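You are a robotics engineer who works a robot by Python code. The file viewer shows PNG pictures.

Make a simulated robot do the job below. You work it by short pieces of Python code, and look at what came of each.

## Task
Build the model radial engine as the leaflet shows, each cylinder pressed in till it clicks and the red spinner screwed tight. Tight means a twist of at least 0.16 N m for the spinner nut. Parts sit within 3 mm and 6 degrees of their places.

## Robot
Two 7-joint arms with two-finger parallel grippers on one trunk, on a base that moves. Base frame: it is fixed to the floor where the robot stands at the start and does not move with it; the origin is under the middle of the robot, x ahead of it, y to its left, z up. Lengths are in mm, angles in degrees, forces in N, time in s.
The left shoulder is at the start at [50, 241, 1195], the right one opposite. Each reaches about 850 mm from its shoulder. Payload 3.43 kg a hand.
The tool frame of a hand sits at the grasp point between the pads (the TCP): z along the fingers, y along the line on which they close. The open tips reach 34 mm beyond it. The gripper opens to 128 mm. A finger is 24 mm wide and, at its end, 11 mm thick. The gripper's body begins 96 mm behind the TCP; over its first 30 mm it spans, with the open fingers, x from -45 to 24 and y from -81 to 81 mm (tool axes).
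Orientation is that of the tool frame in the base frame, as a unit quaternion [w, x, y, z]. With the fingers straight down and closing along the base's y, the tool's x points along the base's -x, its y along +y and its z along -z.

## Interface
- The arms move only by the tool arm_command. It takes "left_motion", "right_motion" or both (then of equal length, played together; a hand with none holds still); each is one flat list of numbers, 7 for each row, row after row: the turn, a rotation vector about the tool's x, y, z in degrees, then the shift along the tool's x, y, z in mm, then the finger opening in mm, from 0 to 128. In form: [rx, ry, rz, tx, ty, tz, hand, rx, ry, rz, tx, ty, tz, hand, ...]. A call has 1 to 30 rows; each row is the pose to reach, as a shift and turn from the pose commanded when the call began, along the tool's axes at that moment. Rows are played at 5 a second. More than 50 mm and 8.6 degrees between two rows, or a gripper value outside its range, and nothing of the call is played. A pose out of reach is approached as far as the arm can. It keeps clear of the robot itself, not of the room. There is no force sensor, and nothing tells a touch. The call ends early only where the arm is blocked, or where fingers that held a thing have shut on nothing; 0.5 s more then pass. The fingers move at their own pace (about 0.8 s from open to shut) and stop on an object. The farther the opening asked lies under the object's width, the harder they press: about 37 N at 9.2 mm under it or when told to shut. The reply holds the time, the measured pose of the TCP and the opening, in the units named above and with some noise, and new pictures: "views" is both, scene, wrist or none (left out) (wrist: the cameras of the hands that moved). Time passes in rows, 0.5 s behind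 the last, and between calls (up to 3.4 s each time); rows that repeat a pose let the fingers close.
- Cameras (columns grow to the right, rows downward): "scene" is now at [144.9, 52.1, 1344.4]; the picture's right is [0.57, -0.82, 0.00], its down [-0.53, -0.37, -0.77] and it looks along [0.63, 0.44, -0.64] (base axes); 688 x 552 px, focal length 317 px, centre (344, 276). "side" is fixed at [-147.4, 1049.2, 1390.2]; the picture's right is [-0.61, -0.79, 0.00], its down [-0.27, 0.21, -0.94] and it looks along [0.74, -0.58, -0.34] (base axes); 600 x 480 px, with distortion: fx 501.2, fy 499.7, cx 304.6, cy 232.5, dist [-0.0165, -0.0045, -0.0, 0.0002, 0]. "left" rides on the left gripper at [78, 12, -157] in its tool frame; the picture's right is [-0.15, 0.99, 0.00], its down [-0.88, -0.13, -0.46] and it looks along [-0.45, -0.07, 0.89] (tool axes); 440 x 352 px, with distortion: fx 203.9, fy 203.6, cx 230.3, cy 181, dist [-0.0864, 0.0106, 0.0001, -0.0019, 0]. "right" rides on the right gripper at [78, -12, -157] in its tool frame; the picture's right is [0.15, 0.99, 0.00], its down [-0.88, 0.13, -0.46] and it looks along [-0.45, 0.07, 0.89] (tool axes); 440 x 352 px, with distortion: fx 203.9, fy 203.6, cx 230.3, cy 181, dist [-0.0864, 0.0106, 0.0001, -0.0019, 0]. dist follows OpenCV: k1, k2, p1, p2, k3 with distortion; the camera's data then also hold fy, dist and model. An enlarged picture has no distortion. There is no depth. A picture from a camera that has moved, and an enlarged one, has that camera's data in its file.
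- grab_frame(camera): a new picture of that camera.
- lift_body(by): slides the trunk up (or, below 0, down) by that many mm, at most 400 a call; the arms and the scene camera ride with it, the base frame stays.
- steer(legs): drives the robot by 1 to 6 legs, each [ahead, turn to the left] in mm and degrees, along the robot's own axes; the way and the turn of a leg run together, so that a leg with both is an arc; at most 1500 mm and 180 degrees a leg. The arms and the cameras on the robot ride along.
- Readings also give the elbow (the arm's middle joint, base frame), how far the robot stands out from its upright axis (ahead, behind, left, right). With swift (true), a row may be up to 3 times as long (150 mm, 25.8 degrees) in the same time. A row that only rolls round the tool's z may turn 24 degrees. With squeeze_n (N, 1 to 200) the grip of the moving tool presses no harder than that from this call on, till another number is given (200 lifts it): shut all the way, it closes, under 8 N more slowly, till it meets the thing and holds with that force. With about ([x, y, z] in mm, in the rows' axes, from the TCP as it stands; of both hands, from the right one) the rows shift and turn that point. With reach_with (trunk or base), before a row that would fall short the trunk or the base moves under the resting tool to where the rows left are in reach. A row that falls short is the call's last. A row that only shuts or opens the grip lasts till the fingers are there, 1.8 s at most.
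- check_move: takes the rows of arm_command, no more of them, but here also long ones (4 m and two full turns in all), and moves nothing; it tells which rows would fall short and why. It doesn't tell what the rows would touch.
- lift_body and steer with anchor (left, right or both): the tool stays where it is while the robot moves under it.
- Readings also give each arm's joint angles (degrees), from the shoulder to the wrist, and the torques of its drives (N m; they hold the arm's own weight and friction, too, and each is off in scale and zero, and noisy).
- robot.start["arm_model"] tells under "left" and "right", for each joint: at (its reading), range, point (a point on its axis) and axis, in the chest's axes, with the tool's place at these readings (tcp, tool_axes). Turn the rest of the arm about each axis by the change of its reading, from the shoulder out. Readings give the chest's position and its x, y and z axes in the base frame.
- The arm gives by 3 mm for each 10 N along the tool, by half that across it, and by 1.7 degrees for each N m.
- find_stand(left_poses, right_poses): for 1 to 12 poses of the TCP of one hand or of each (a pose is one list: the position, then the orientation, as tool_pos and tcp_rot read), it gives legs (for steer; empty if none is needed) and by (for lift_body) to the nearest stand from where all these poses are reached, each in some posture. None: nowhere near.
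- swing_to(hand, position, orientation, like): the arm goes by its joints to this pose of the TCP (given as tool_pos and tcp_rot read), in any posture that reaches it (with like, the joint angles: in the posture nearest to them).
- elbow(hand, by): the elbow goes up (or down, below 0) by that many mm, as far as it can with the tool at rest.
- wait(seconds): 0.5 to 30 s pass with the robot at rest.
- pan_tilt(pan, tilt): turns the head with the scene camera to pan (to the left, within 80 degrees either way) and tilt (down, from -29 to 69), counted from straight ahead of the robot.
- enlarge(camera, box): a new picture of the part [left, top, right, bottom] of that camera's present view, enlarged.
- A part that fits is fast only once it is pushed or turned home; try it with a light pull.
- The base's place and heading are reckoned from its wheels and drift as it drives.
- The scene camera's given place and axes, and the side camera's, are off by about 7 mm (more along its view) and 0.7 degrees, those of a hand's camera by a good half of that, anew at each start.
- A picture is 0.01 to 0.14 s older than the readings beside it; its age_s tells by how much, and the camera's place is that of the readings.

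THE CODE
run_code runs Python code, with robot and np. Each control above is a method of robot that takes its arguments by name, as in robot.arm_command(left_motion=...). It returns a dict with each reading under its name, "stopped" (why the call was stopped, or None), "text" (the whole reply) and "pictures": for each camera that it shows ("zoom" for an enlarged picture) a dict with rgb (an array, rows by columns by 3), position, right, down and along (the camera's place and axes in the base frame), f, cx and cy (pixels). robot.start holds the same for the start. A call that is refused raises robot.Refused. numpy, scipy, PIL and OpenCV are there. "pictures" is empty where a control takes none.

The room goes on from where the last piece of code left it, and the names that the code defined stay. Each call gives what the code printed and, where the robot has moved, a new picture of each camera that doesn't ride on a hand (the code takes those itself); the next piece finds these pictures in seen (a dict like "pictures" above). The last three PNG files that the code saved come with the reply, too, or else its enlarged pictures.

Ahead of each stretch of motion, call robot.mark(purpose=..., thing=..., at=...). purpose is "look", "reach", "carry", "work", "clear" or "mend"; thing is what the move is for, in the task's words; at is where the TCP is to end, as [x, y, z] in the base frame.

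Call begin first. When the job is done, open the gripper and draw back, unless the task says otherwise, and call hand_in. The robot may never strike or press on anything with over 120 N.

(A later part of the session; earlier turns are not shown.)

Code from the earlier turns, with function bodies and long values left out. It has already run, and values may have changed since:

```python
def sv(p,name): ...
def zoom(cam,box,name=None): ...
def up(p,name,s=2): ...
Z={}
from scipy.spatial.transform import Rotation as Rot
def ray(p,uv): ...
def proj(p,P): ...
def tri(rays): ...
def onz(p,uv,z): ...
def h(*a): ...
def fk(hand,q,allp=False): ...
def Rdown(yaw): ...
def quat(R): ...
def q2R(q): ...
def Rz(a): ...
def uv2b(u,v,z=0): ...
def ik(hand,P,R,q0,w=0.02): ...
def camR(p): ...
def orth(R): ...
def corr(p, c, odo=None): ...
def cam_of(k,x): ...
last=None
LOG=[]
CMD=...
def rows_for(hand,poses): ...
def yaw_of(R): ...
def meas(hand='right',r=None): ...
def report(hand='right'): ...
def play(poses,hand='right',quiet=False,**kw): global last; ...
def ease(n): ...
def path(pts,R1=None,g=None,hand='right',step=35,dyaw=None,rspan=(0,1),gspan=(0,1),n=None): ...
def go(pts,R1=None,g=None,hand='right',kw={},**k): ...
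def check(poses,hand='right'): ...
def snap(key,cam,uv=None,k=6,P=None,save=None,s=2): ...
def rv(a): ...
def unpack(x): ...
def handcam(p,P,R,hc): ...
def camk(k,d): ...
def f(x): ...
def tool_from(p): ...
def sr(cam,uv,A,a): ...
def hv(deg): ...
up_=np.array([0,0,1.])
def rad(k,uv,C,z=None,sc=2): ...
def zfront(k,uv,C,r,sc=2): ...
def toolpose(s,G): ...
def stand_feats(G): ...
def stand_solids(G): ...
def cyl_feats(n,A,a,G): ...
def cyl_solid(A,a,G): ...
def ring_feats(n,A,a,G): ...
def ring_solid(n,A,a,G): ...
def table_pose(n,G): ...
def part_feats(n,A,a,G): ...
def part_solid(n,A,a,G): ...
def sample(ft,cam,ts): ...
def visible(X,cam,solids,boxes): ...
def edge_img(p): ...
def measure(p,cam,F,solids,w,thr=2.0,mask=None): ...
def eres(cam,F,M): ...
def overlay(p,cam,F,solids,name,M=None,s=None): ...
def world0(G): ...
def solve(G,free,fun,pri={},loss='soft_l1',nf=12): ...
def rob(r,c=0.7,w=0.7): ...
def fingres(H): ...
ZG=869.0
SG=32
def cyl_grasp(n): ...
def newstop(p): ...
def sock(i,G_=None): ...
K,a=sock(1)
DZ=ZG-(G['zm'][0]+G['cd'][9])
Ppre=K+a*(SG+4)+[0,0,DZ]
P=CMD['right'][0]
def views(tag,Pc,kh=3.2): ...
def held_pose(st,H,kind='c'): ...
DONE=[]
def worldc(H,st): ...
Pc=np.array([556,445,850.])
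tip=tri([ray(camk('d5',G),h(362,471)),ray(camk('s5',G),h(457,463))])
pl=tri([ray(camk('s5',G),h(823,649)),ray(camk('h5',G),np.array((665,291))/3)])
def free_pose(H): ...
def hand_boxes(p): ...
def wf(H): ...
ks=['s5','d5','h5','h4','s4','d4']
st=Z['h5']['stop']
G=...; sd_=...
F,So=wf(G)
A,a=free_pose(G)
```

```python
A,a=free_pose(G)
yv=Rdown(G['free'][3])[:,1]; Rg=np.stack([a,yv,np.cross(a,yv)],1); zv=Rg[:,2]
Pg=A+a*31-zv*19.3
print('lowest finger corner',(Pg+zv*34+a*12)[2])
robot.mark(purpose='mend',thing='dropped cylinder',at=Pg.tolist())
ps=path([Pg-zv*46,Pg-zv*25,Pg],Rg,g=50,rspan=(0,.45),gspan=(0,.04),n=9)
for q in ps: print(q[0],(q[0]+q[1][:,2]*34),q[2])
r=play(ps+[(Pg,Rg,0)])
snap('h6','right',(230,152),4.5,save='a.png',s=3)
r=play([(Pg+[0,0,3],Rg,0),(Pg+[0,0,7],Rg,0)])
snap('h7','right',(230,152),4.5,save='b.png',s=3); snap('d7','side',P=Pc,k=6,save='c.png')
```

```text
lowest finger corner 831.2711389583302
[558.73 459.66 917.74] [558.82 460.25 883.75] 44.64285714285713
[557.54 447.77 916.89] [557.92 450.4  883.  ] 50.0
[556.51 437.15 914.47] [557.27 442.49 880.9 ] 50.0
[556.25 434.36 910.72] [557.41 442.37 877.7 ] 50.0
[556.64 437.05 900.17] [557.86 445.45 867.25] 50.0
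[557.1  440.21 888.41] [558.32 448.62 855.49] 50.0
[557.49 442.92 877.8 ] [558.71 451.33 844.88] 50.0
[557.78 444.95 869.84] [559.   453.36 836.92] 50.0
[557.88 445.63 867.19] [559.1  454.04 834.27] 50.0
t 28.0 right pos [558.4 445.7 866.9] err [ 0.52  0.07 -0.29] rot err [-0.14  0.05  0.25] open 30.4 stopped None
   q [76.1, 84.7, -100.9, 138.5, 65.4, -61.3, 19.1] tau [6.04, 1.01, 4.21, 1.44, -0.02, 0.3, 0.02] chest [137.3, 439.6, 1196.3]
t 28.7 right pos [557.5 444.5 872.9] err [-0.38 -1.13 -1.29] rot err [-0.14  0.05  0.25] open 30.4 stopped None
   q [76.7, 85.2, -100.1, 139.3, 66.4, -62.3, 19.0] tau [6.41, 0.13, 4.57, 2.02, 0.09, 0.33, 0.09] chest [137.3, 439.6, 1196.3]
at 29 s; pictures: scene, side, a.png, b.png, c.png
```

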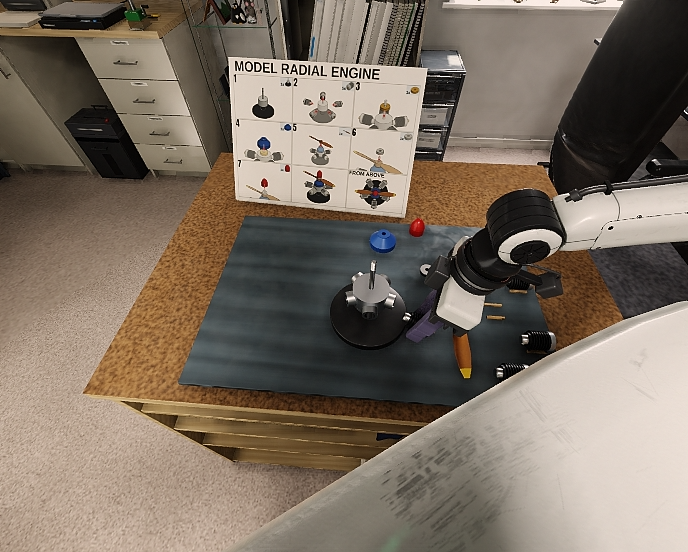

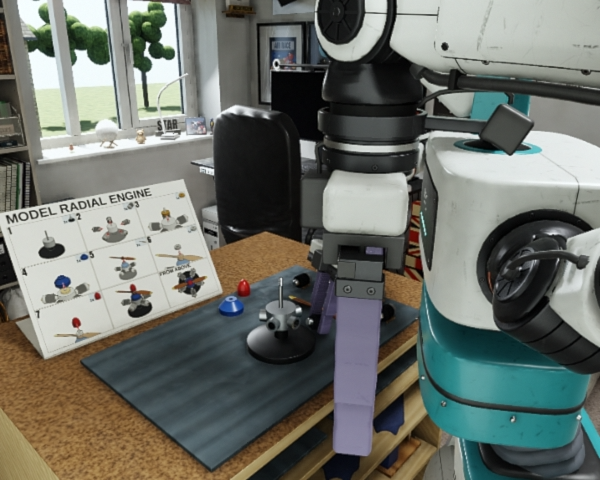

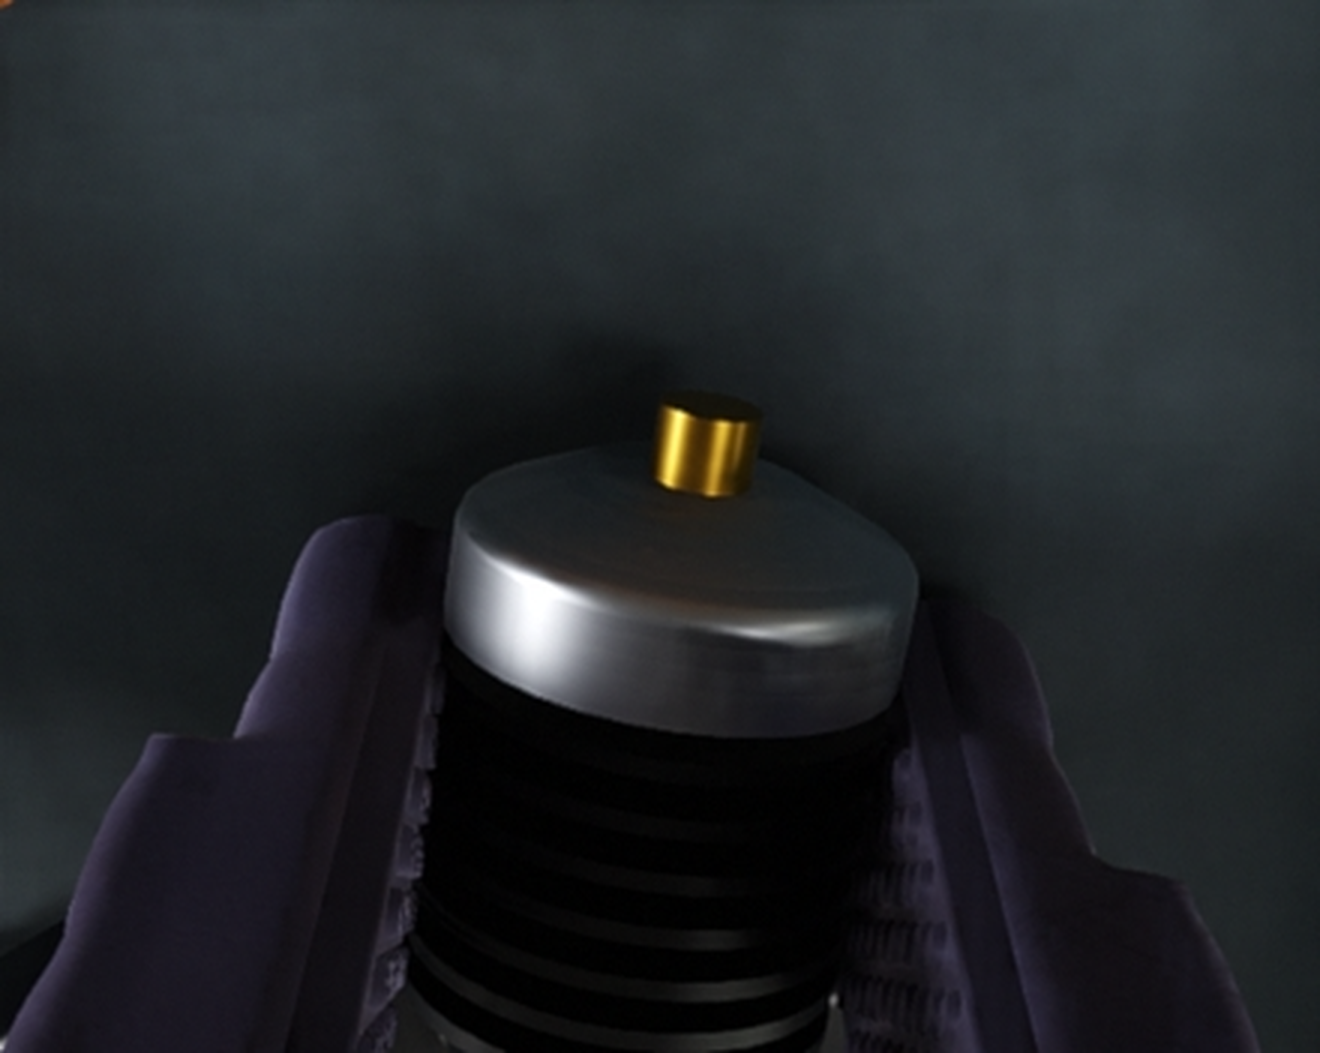

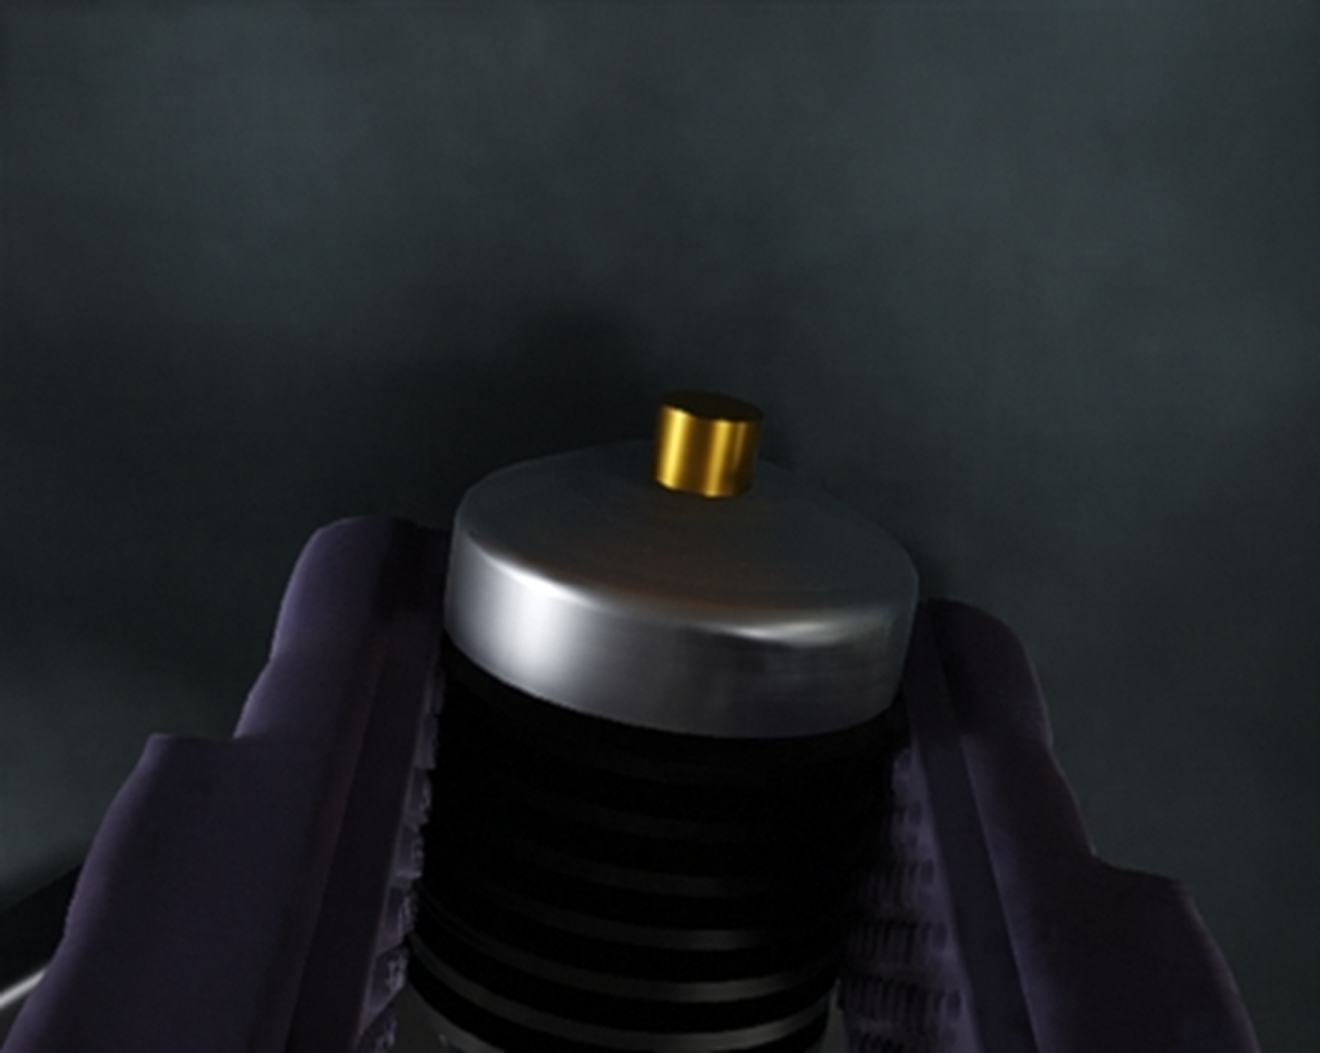

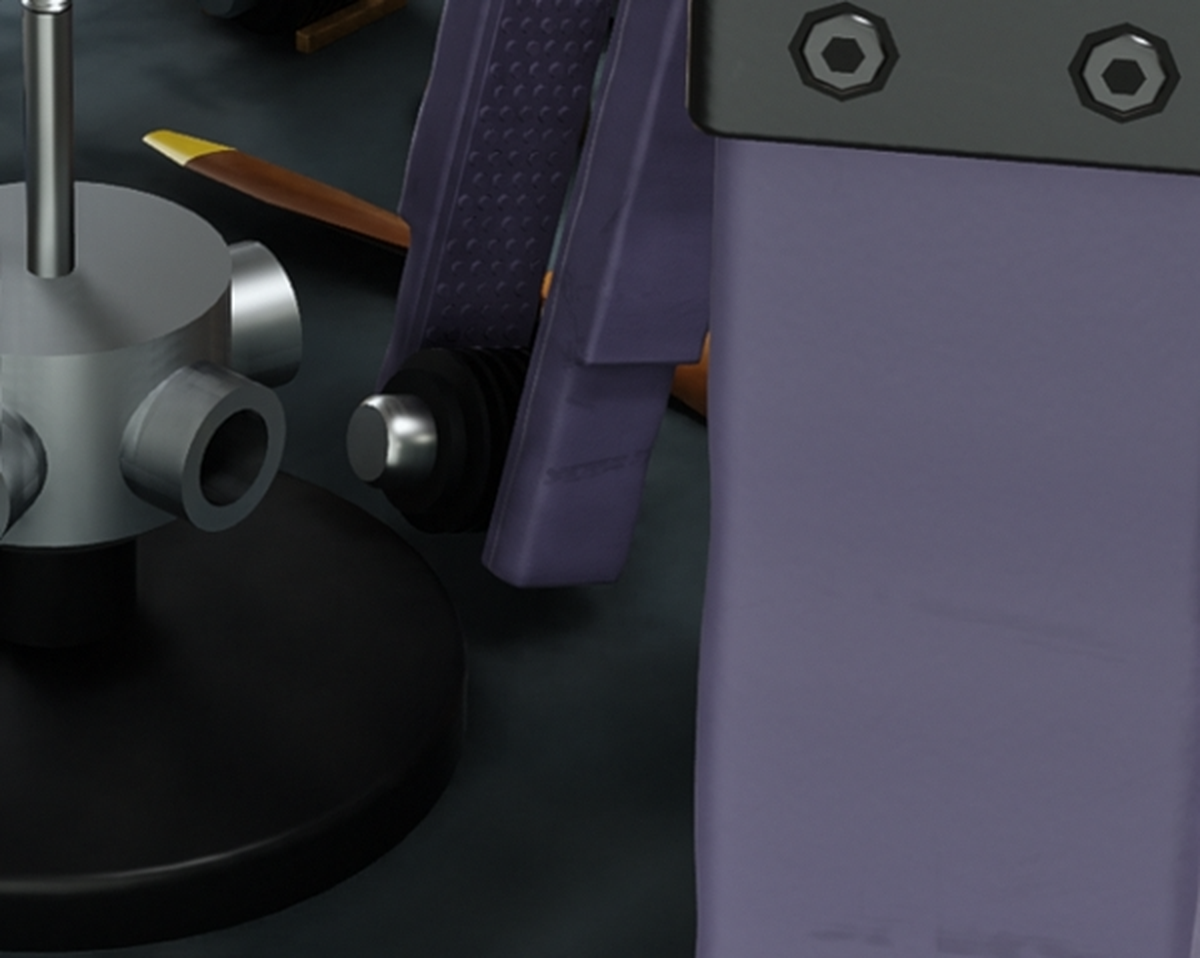

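```python
G['held']=np.array([-31,0,19.3,0,0.])
K,a=sock(1); Ppre=K+a*35+[0,0,19.3]
robot.mark(purpose='carry',thing='first cylinder',at=(Ppre-a*13).tolist())
r=go([Ppre+a*16-[0,0,6],Ppre],Rdown(G['stand'][2]+72),rspan=(0,.8),step=12)
ks=views('8',K+a*12,3.6)
def fit_held(ks,ws=(5,3,2),free_stand=False,hp=None,show=True,world=None):
    global G
    world=world or worldc
    st=Z[ks[0]]['stop']; key='st%d'%st; G.setdefault(key,np.zeros(6)); G.setdefault('dsc',np.zeros(3)); G.setdefault('dsi',np.zeros(3))
    def ck(k,H):
        c=camk(k,H); d={'scene':H['dsc'],'side':H['dsi']}.get(Z[k]['cam'])
        if d is not None: c=dict(c); c['position']=c['position']+d
        return c
    pri={'held':(G['held'].copy(),hp or [.7,.3,.7,.5,.7]),'dsc':(np.zeros(3),.25),'dsi':(np.zeros(3),.05),'stand':(G['stand'].copy(),[3,3,3]),key:(np.zeros(6),[.6]*3+[.1]*3)}
    for w in ws:
        F,So=world(G,st); M={k:measure(Z[k],ck(k,G),F,So,w) for k in ks}
        G,sd_,s=solve(G,['held',key,'dsc','dsi']+(['stand'] if free_stand else []),lambda H:np.concatenate([rob(eres(ck(k,H),F_,M[k])) for F_ in [world(H,st)[0]] for k in ks]),pri)
    F,So=world(G,st); P,R=toolpose(st,G)
    print('held',G['held'],'+-',sd_['held'],'stand',G['stand'],'dsc',G['dsc'])
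    print('tool-cmd',P-Z[ks[0]]['cmd'][0],np.degrees(Rot.from_matrix(R@Z[ks[0]]['cmd'][1].T).as_rotvec()),'res',{k:(round(float(np.median(np.abs(e))),2),len(e)) for k in ks for e in [eres(ck(k,G),F,M[k])] if len(e)})
    if show:
        for k,nm in zip(ks,['a.png','b.png','c.png']): overlay(Z[k],ck(k,G),F,So,nm)
    return st
def gap(i,st):
    K,a=sock(i); A,b=held_pose(st,G); t=np.cross(up_,a); d=A-K
    print('tip: out %.2f side %.2f up %.2f | yaw %.2f pitch %.2f'%(d@a,d@t,d[2],np.degrees(np.arcsin(b@t)),np.degrees(np.arcsin(b[2]))))
    return d
st=fit_held(ks); d=gap(1,st)
```

```text
t 30.0 right pos [559.  464.9 911.3] err [-0.75 -0.83 -1.43] rot err [ 0.08 -0.09 -0.04] open 30.4 stopped None
   q [83.9, 69.8, -94.0, 132.3, 81.7, -84.2, 23.5] tau [8.38, 0.23, 4.83, 0.86, 0.02, 0.15, 0.08] chest [137.3, 439.5, 1196.3]
held [-30.04  -0.09  19.03   0.2   -0.5 ] +- [0.21 0.14 0.32 0.19 0.29] stand [569.9  541.26 190.34] dsc [-0.09 -0.05  0.01]
tool-cmd [-0.41 -0.42 -0.32] [ 0.04 -0.08 -0.07] res {'h8': (0.26, 135), 's8': (0.25, 364), 'd8': (0.25, 299)}
tip: out 5.41 side -0.20 up -0.02 | yaw -0.27 pitch -0.55
at 30 s; pictures: scene, side, a.png, b.png, c.png
```

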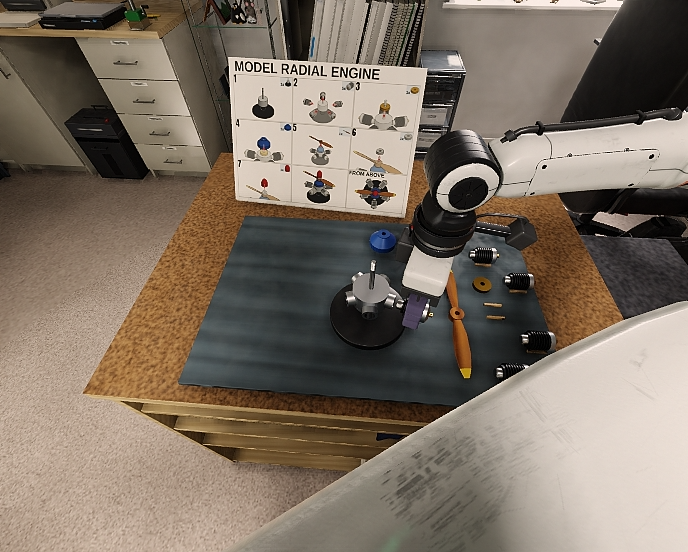

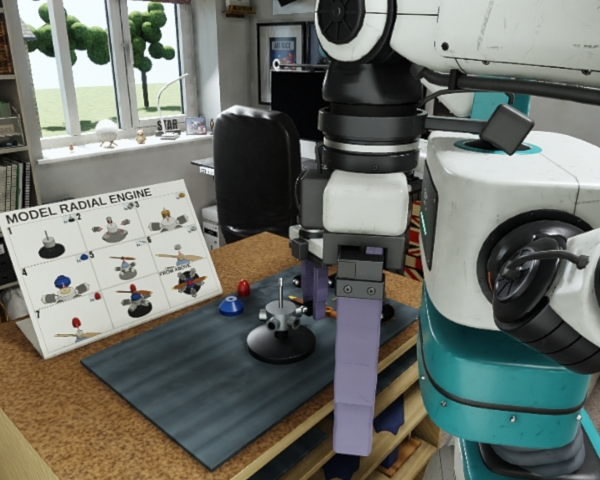

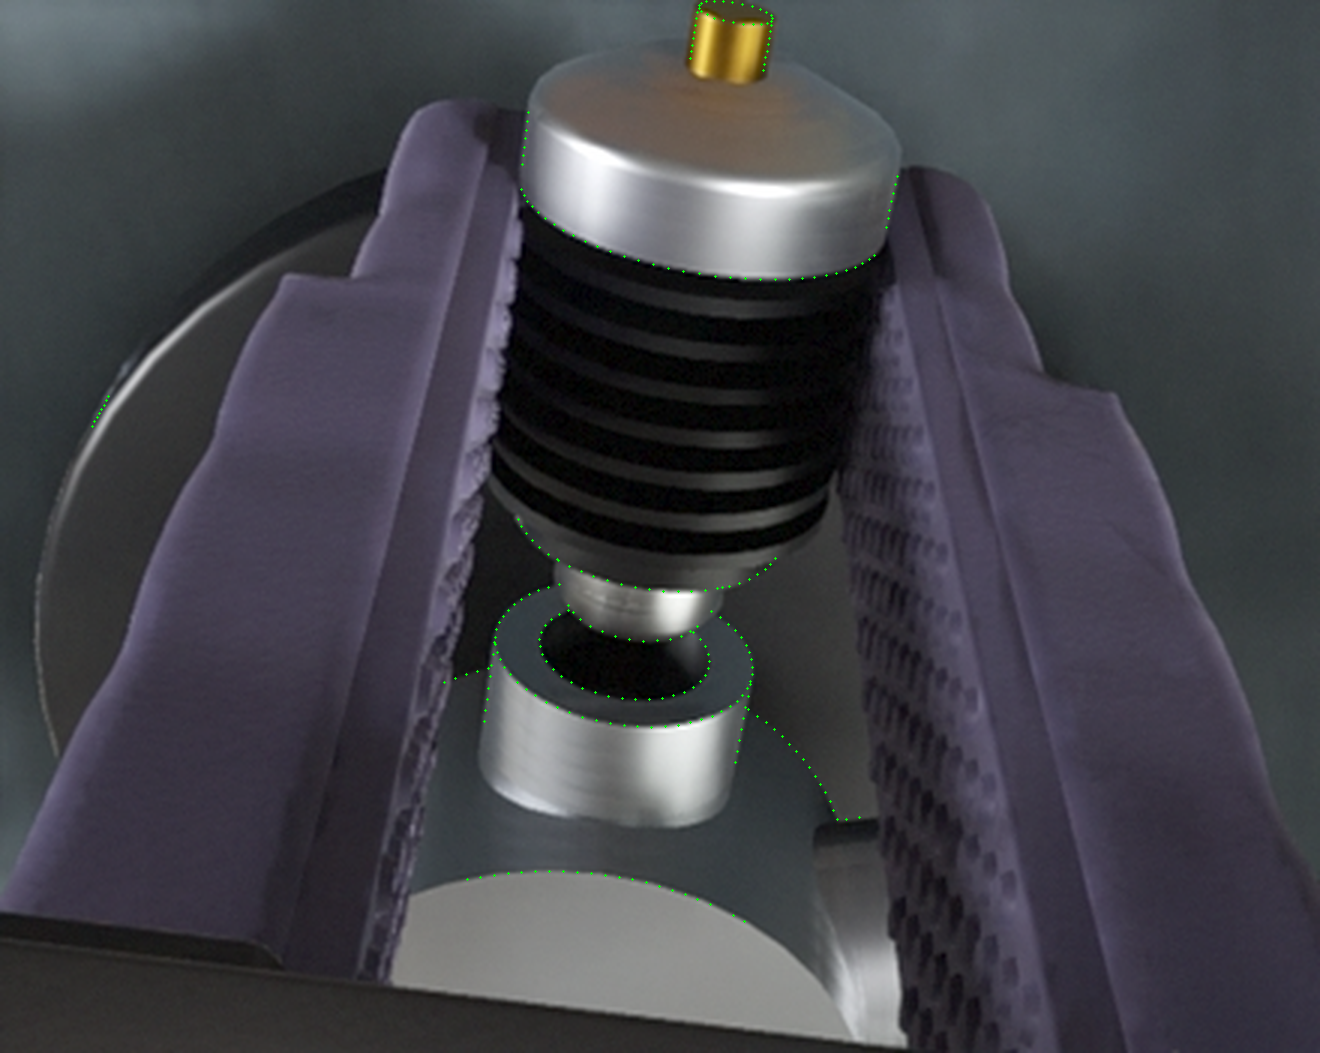

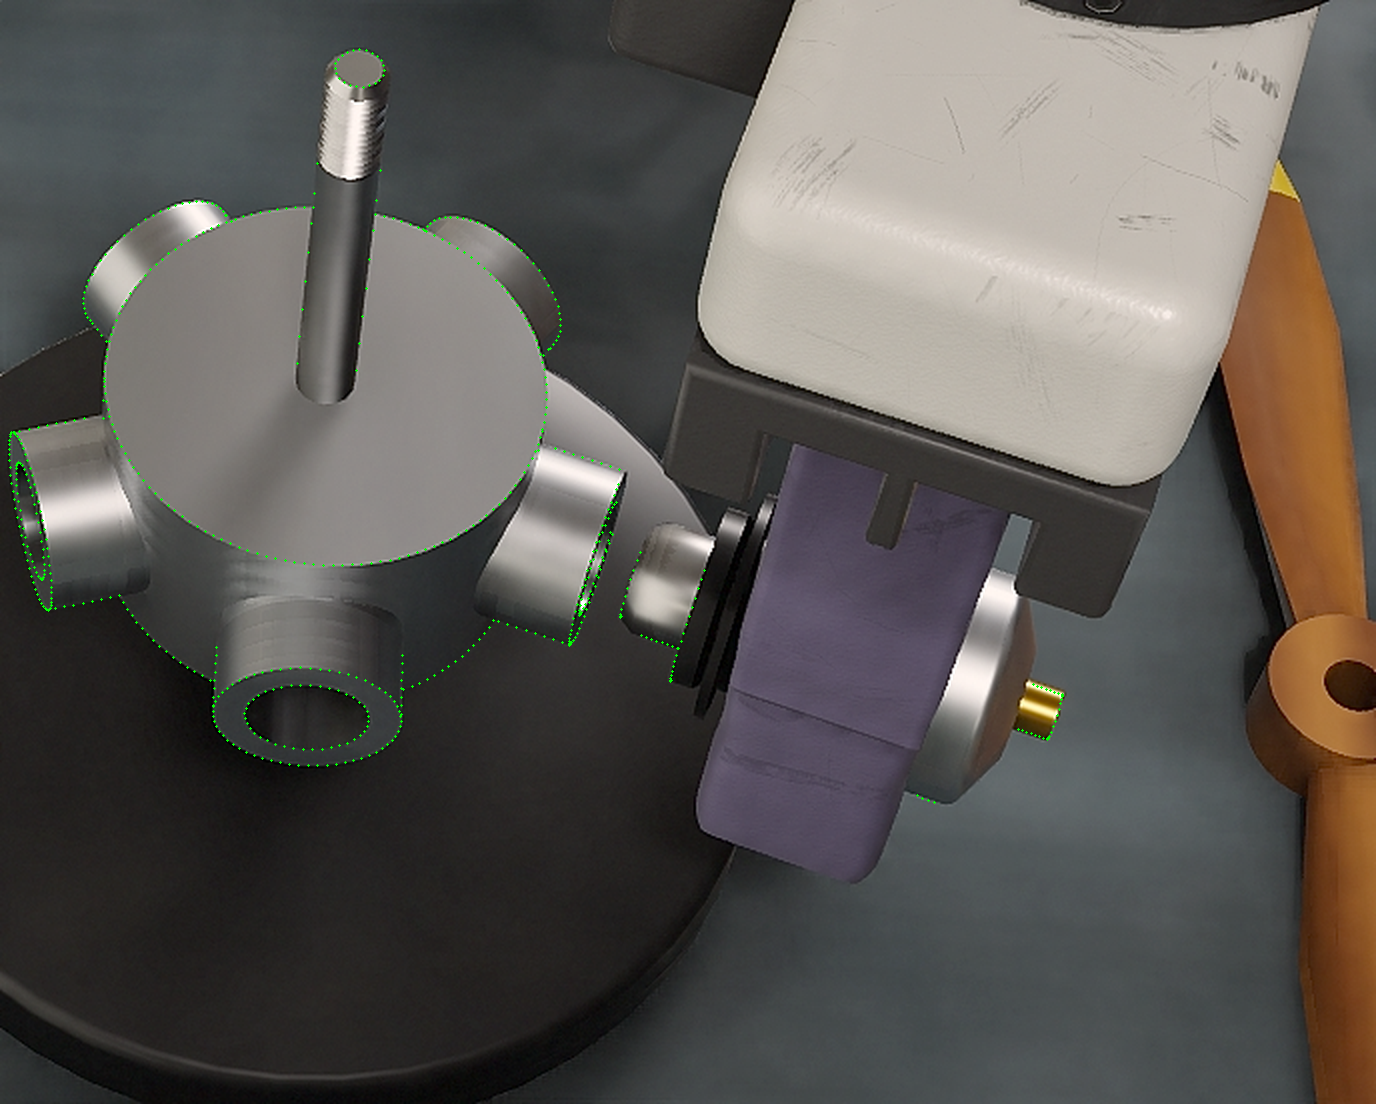

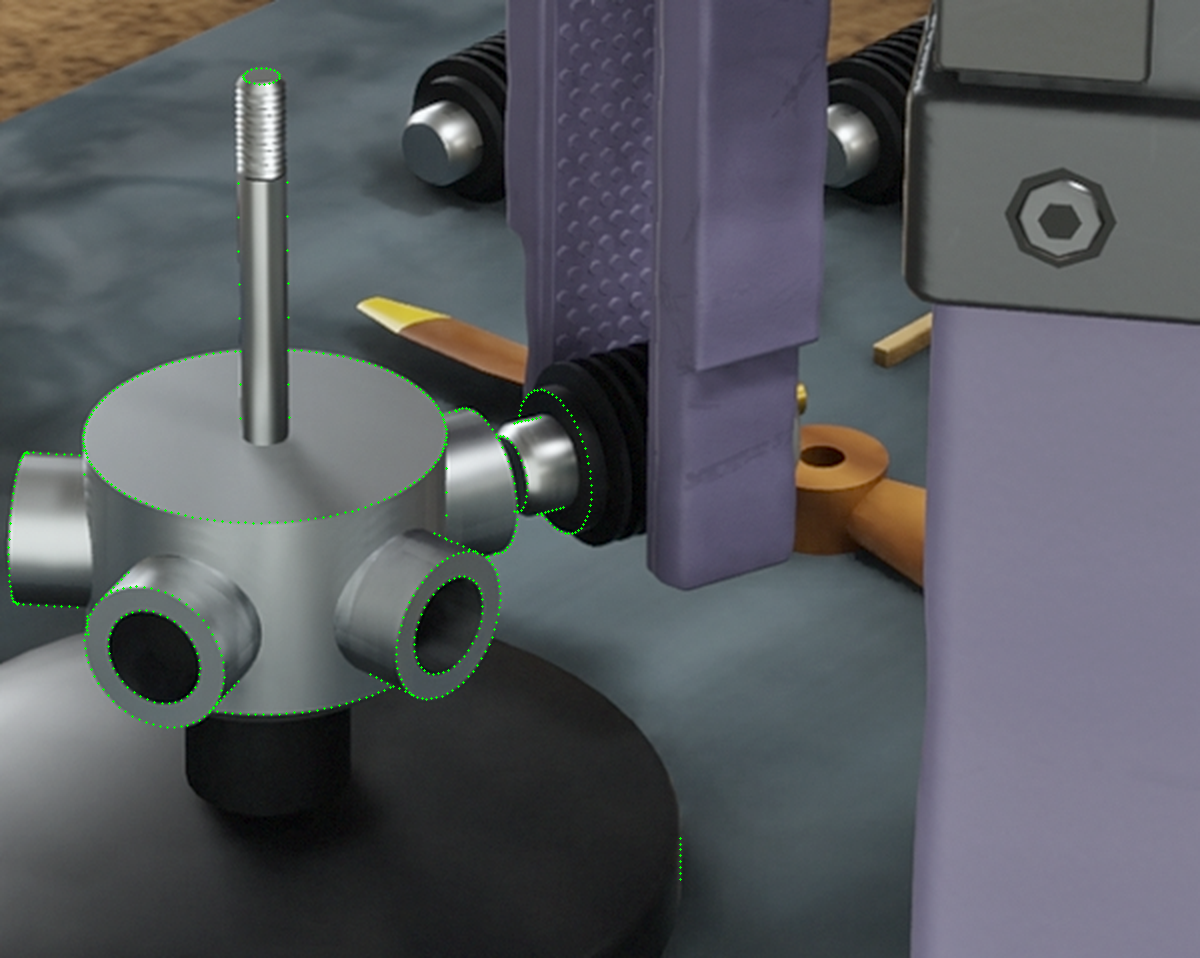

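```python
def aligned(i,st,frac=0.7,sign=1):
    # commanded pose that puts the tip at the socket's face centre
    K,a=sock(i); A,b=held_pose(st,G); P,R,_=CMD['right']
    Q=Rot.from_rotvec(np.cross(b,a)*frac).as_matrix()
    return K+Q@(P-A),Q@R,a
Pf,Rf,a=aligned(1,st)
robot.mark(purpose='work',thing='first cylinder',at=(Pf-a*10.6).tolist())
r=play([(Pf-a*x,Rf,0) for x in (-2.5,0,2,4,6,8,9.5,10.6)])
ks=views('9',K+a*12,3.6)
st=fit_held(ks,ws=(8,4,2),free_stand=True); d=gap(1,st)
```

```text
t 31.8 right pos [561.2 479.4 910.8] err [-0.99 -2.29 -2.15] rot err [-0.11 -0.18  0.09] open 30.4 stopped None
   q [86.1, 66.1, -96.1, 129.8, 82.6, -84.3, 24.4] tau [9.0, -2.7, 5.92, 0.62, -0.37, 1.54, -0.02] chest [135.1, 438.0, 1196.1]
held [-29.8   -0.12  18.49   0.21  -0.52] +- [0.19 0.17 0.32 0.2  0.3 ] stand [569.9  541.37 190.33] dsc [-0.    0.1   0.02]
tool-cmd [-0.64 -1.55 -0.67] [-0.12 -0.17  0.  ] res {'h9': (0.25, 112), 's9': (0.24, 293), 'd9': (0.25, 283)}
tip: out -9.05 side -0.02 up 0.10 | yaw -0.01 pitch -0.04
at 32 s; pictures: scene, side, a.png, b.png, c.png
```

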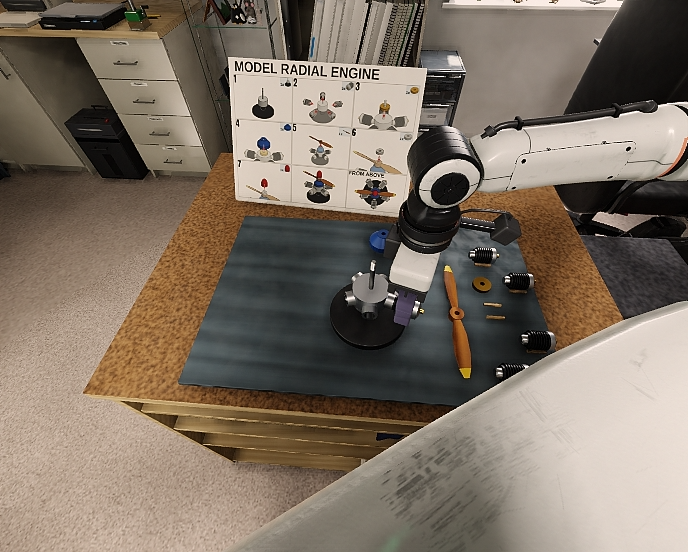

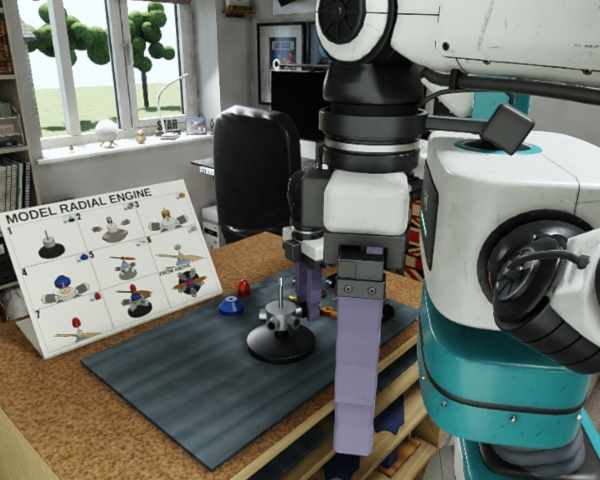

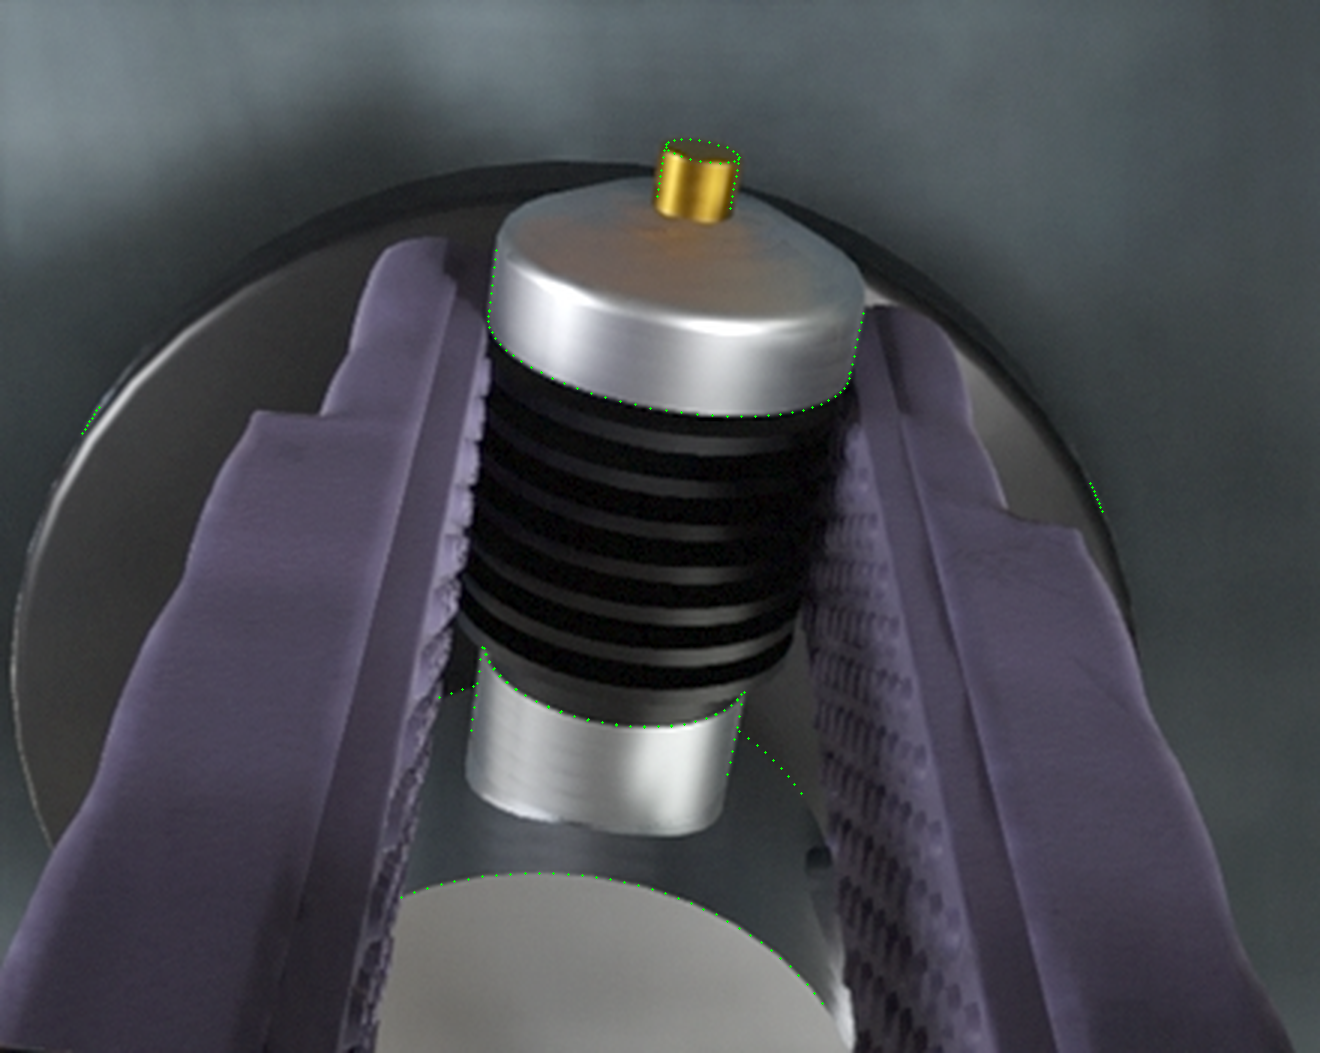

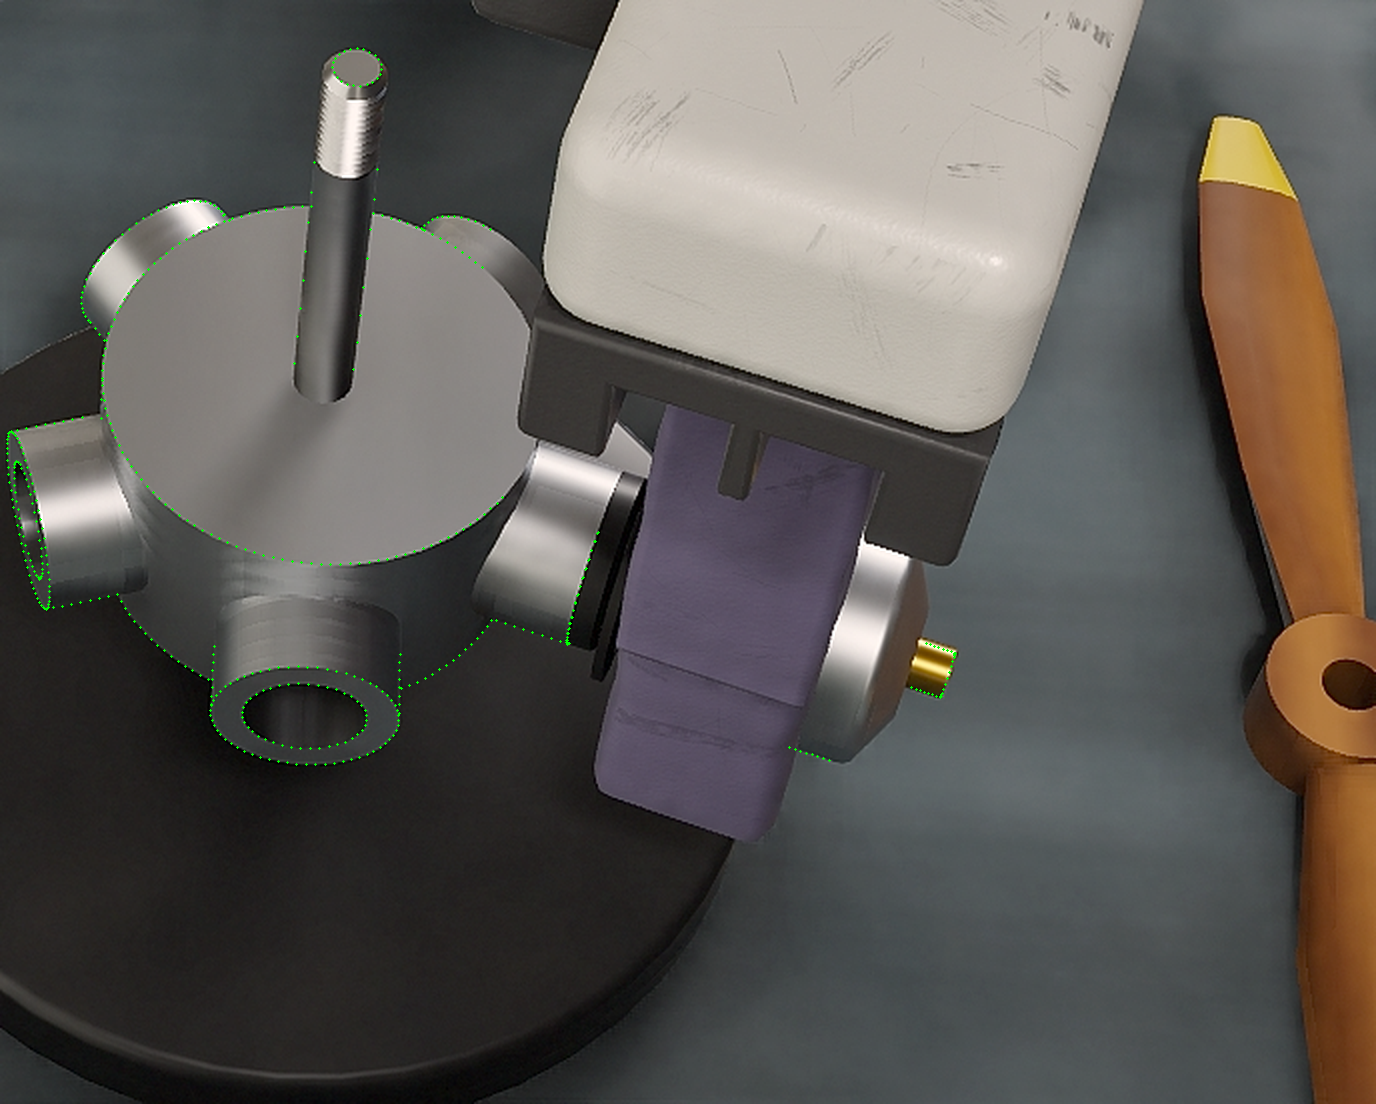

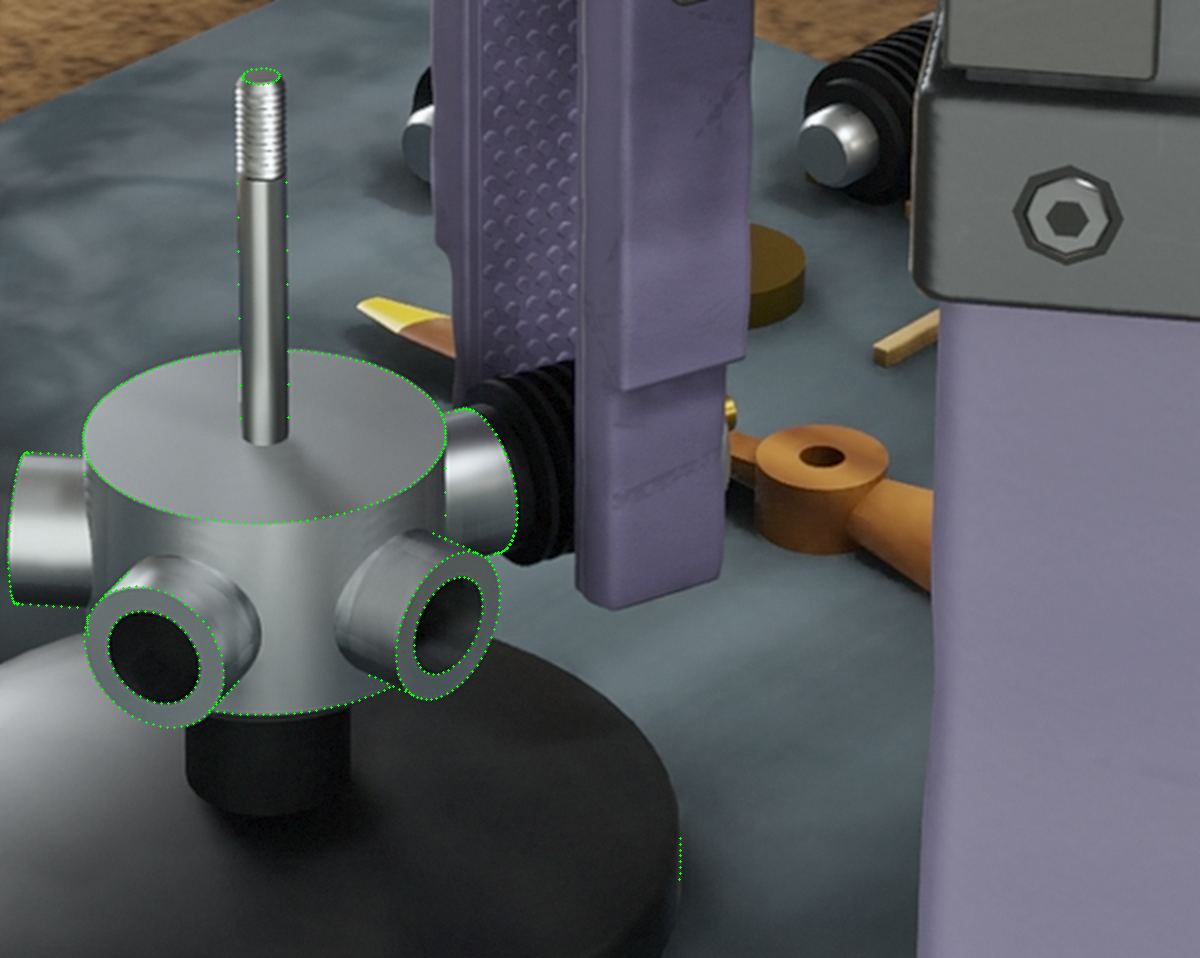

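```python
r=play([(Pf-a*x,Rf,0) for x in (11.4,12.1)])
snap('d10','side',P=K+a*12,k=6)
r=play([(Pf-a*x,Rf,0) for x in (10.5,9,7.7)])
ks=views('11',K+a*12,3.6)
def fit_stand(ks,ws=(8,4,2)):
    H=dict(G)
    for w in ws:
        F,So=worldc(H,None); M={k:measure(Z[k],camk(k,H),F,So,w) for k in ks}
        H,_,s=solve(H,['stand'],lambda H:np.concatenate([rob(eres(camk(k,H),worldc(H,None)[0],M[k])) for k in ks]))
    return H['stand']
print('stand under press',fit_stand(['d10']),'before',fit_stand(['d8']),'now',fit_stand(['d11']))
st=fit_held(ks,ws=(8,4,2),free_stand=True); d=gap(1,st)
```

```text
t 32.3 right pos [561.2 479.4 910.8] err [-1.19 -3.78 -2.15] rot err [-0.11 -0.18  0.09] open 30.4 stopped None
   q [86.1, 66.0, -96.0, 129.8, 82.6, -84.3, 24.5] tau [9.96, -2.86, 6.74, -0.05, -0.47, 1.67, -0.04] chest [135.3, 437.8, 1196.0]
t 33.1 right pos [561.2 479.4 910.7] err [-0.61  0.58 -2.25] rot err [-0.04 -0.27  0.09] open 30.4 stopped None
   q [86.1, 66.3, -96.0, 130.0, 82.5, -84.2, 24.4] tau [8.83, 0.31, 5.11, 0.87, -0.17, -0.51, -0.09] chest [135.2, 439.0, 1194.6]
stand under press [569.89 541.38 190.33] before [569.9  541.37 190.36] now [569.89 541.42 190.36]
held [-29.81  -0.11  18.47   0.24  -0.57] +- [0.19 0.17 0.33 0.21 0.31] stand [569.91 541.39 190.36] dsc [-0.04  0.04 -0.04]
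tool-cmd [-0.19  1.3  -0.67] [-0.06 -0.22 -0.03] res {'h11': (0.18, 100), 's11': (0.24, 305), 'd11': (0.25, 287)}
tip: out -9.04 side 0.03 up 0.16 | yaw -0.09 pitch -0.15
at 33 s; pictures: scene, side, a.png, b.png, c.png
```

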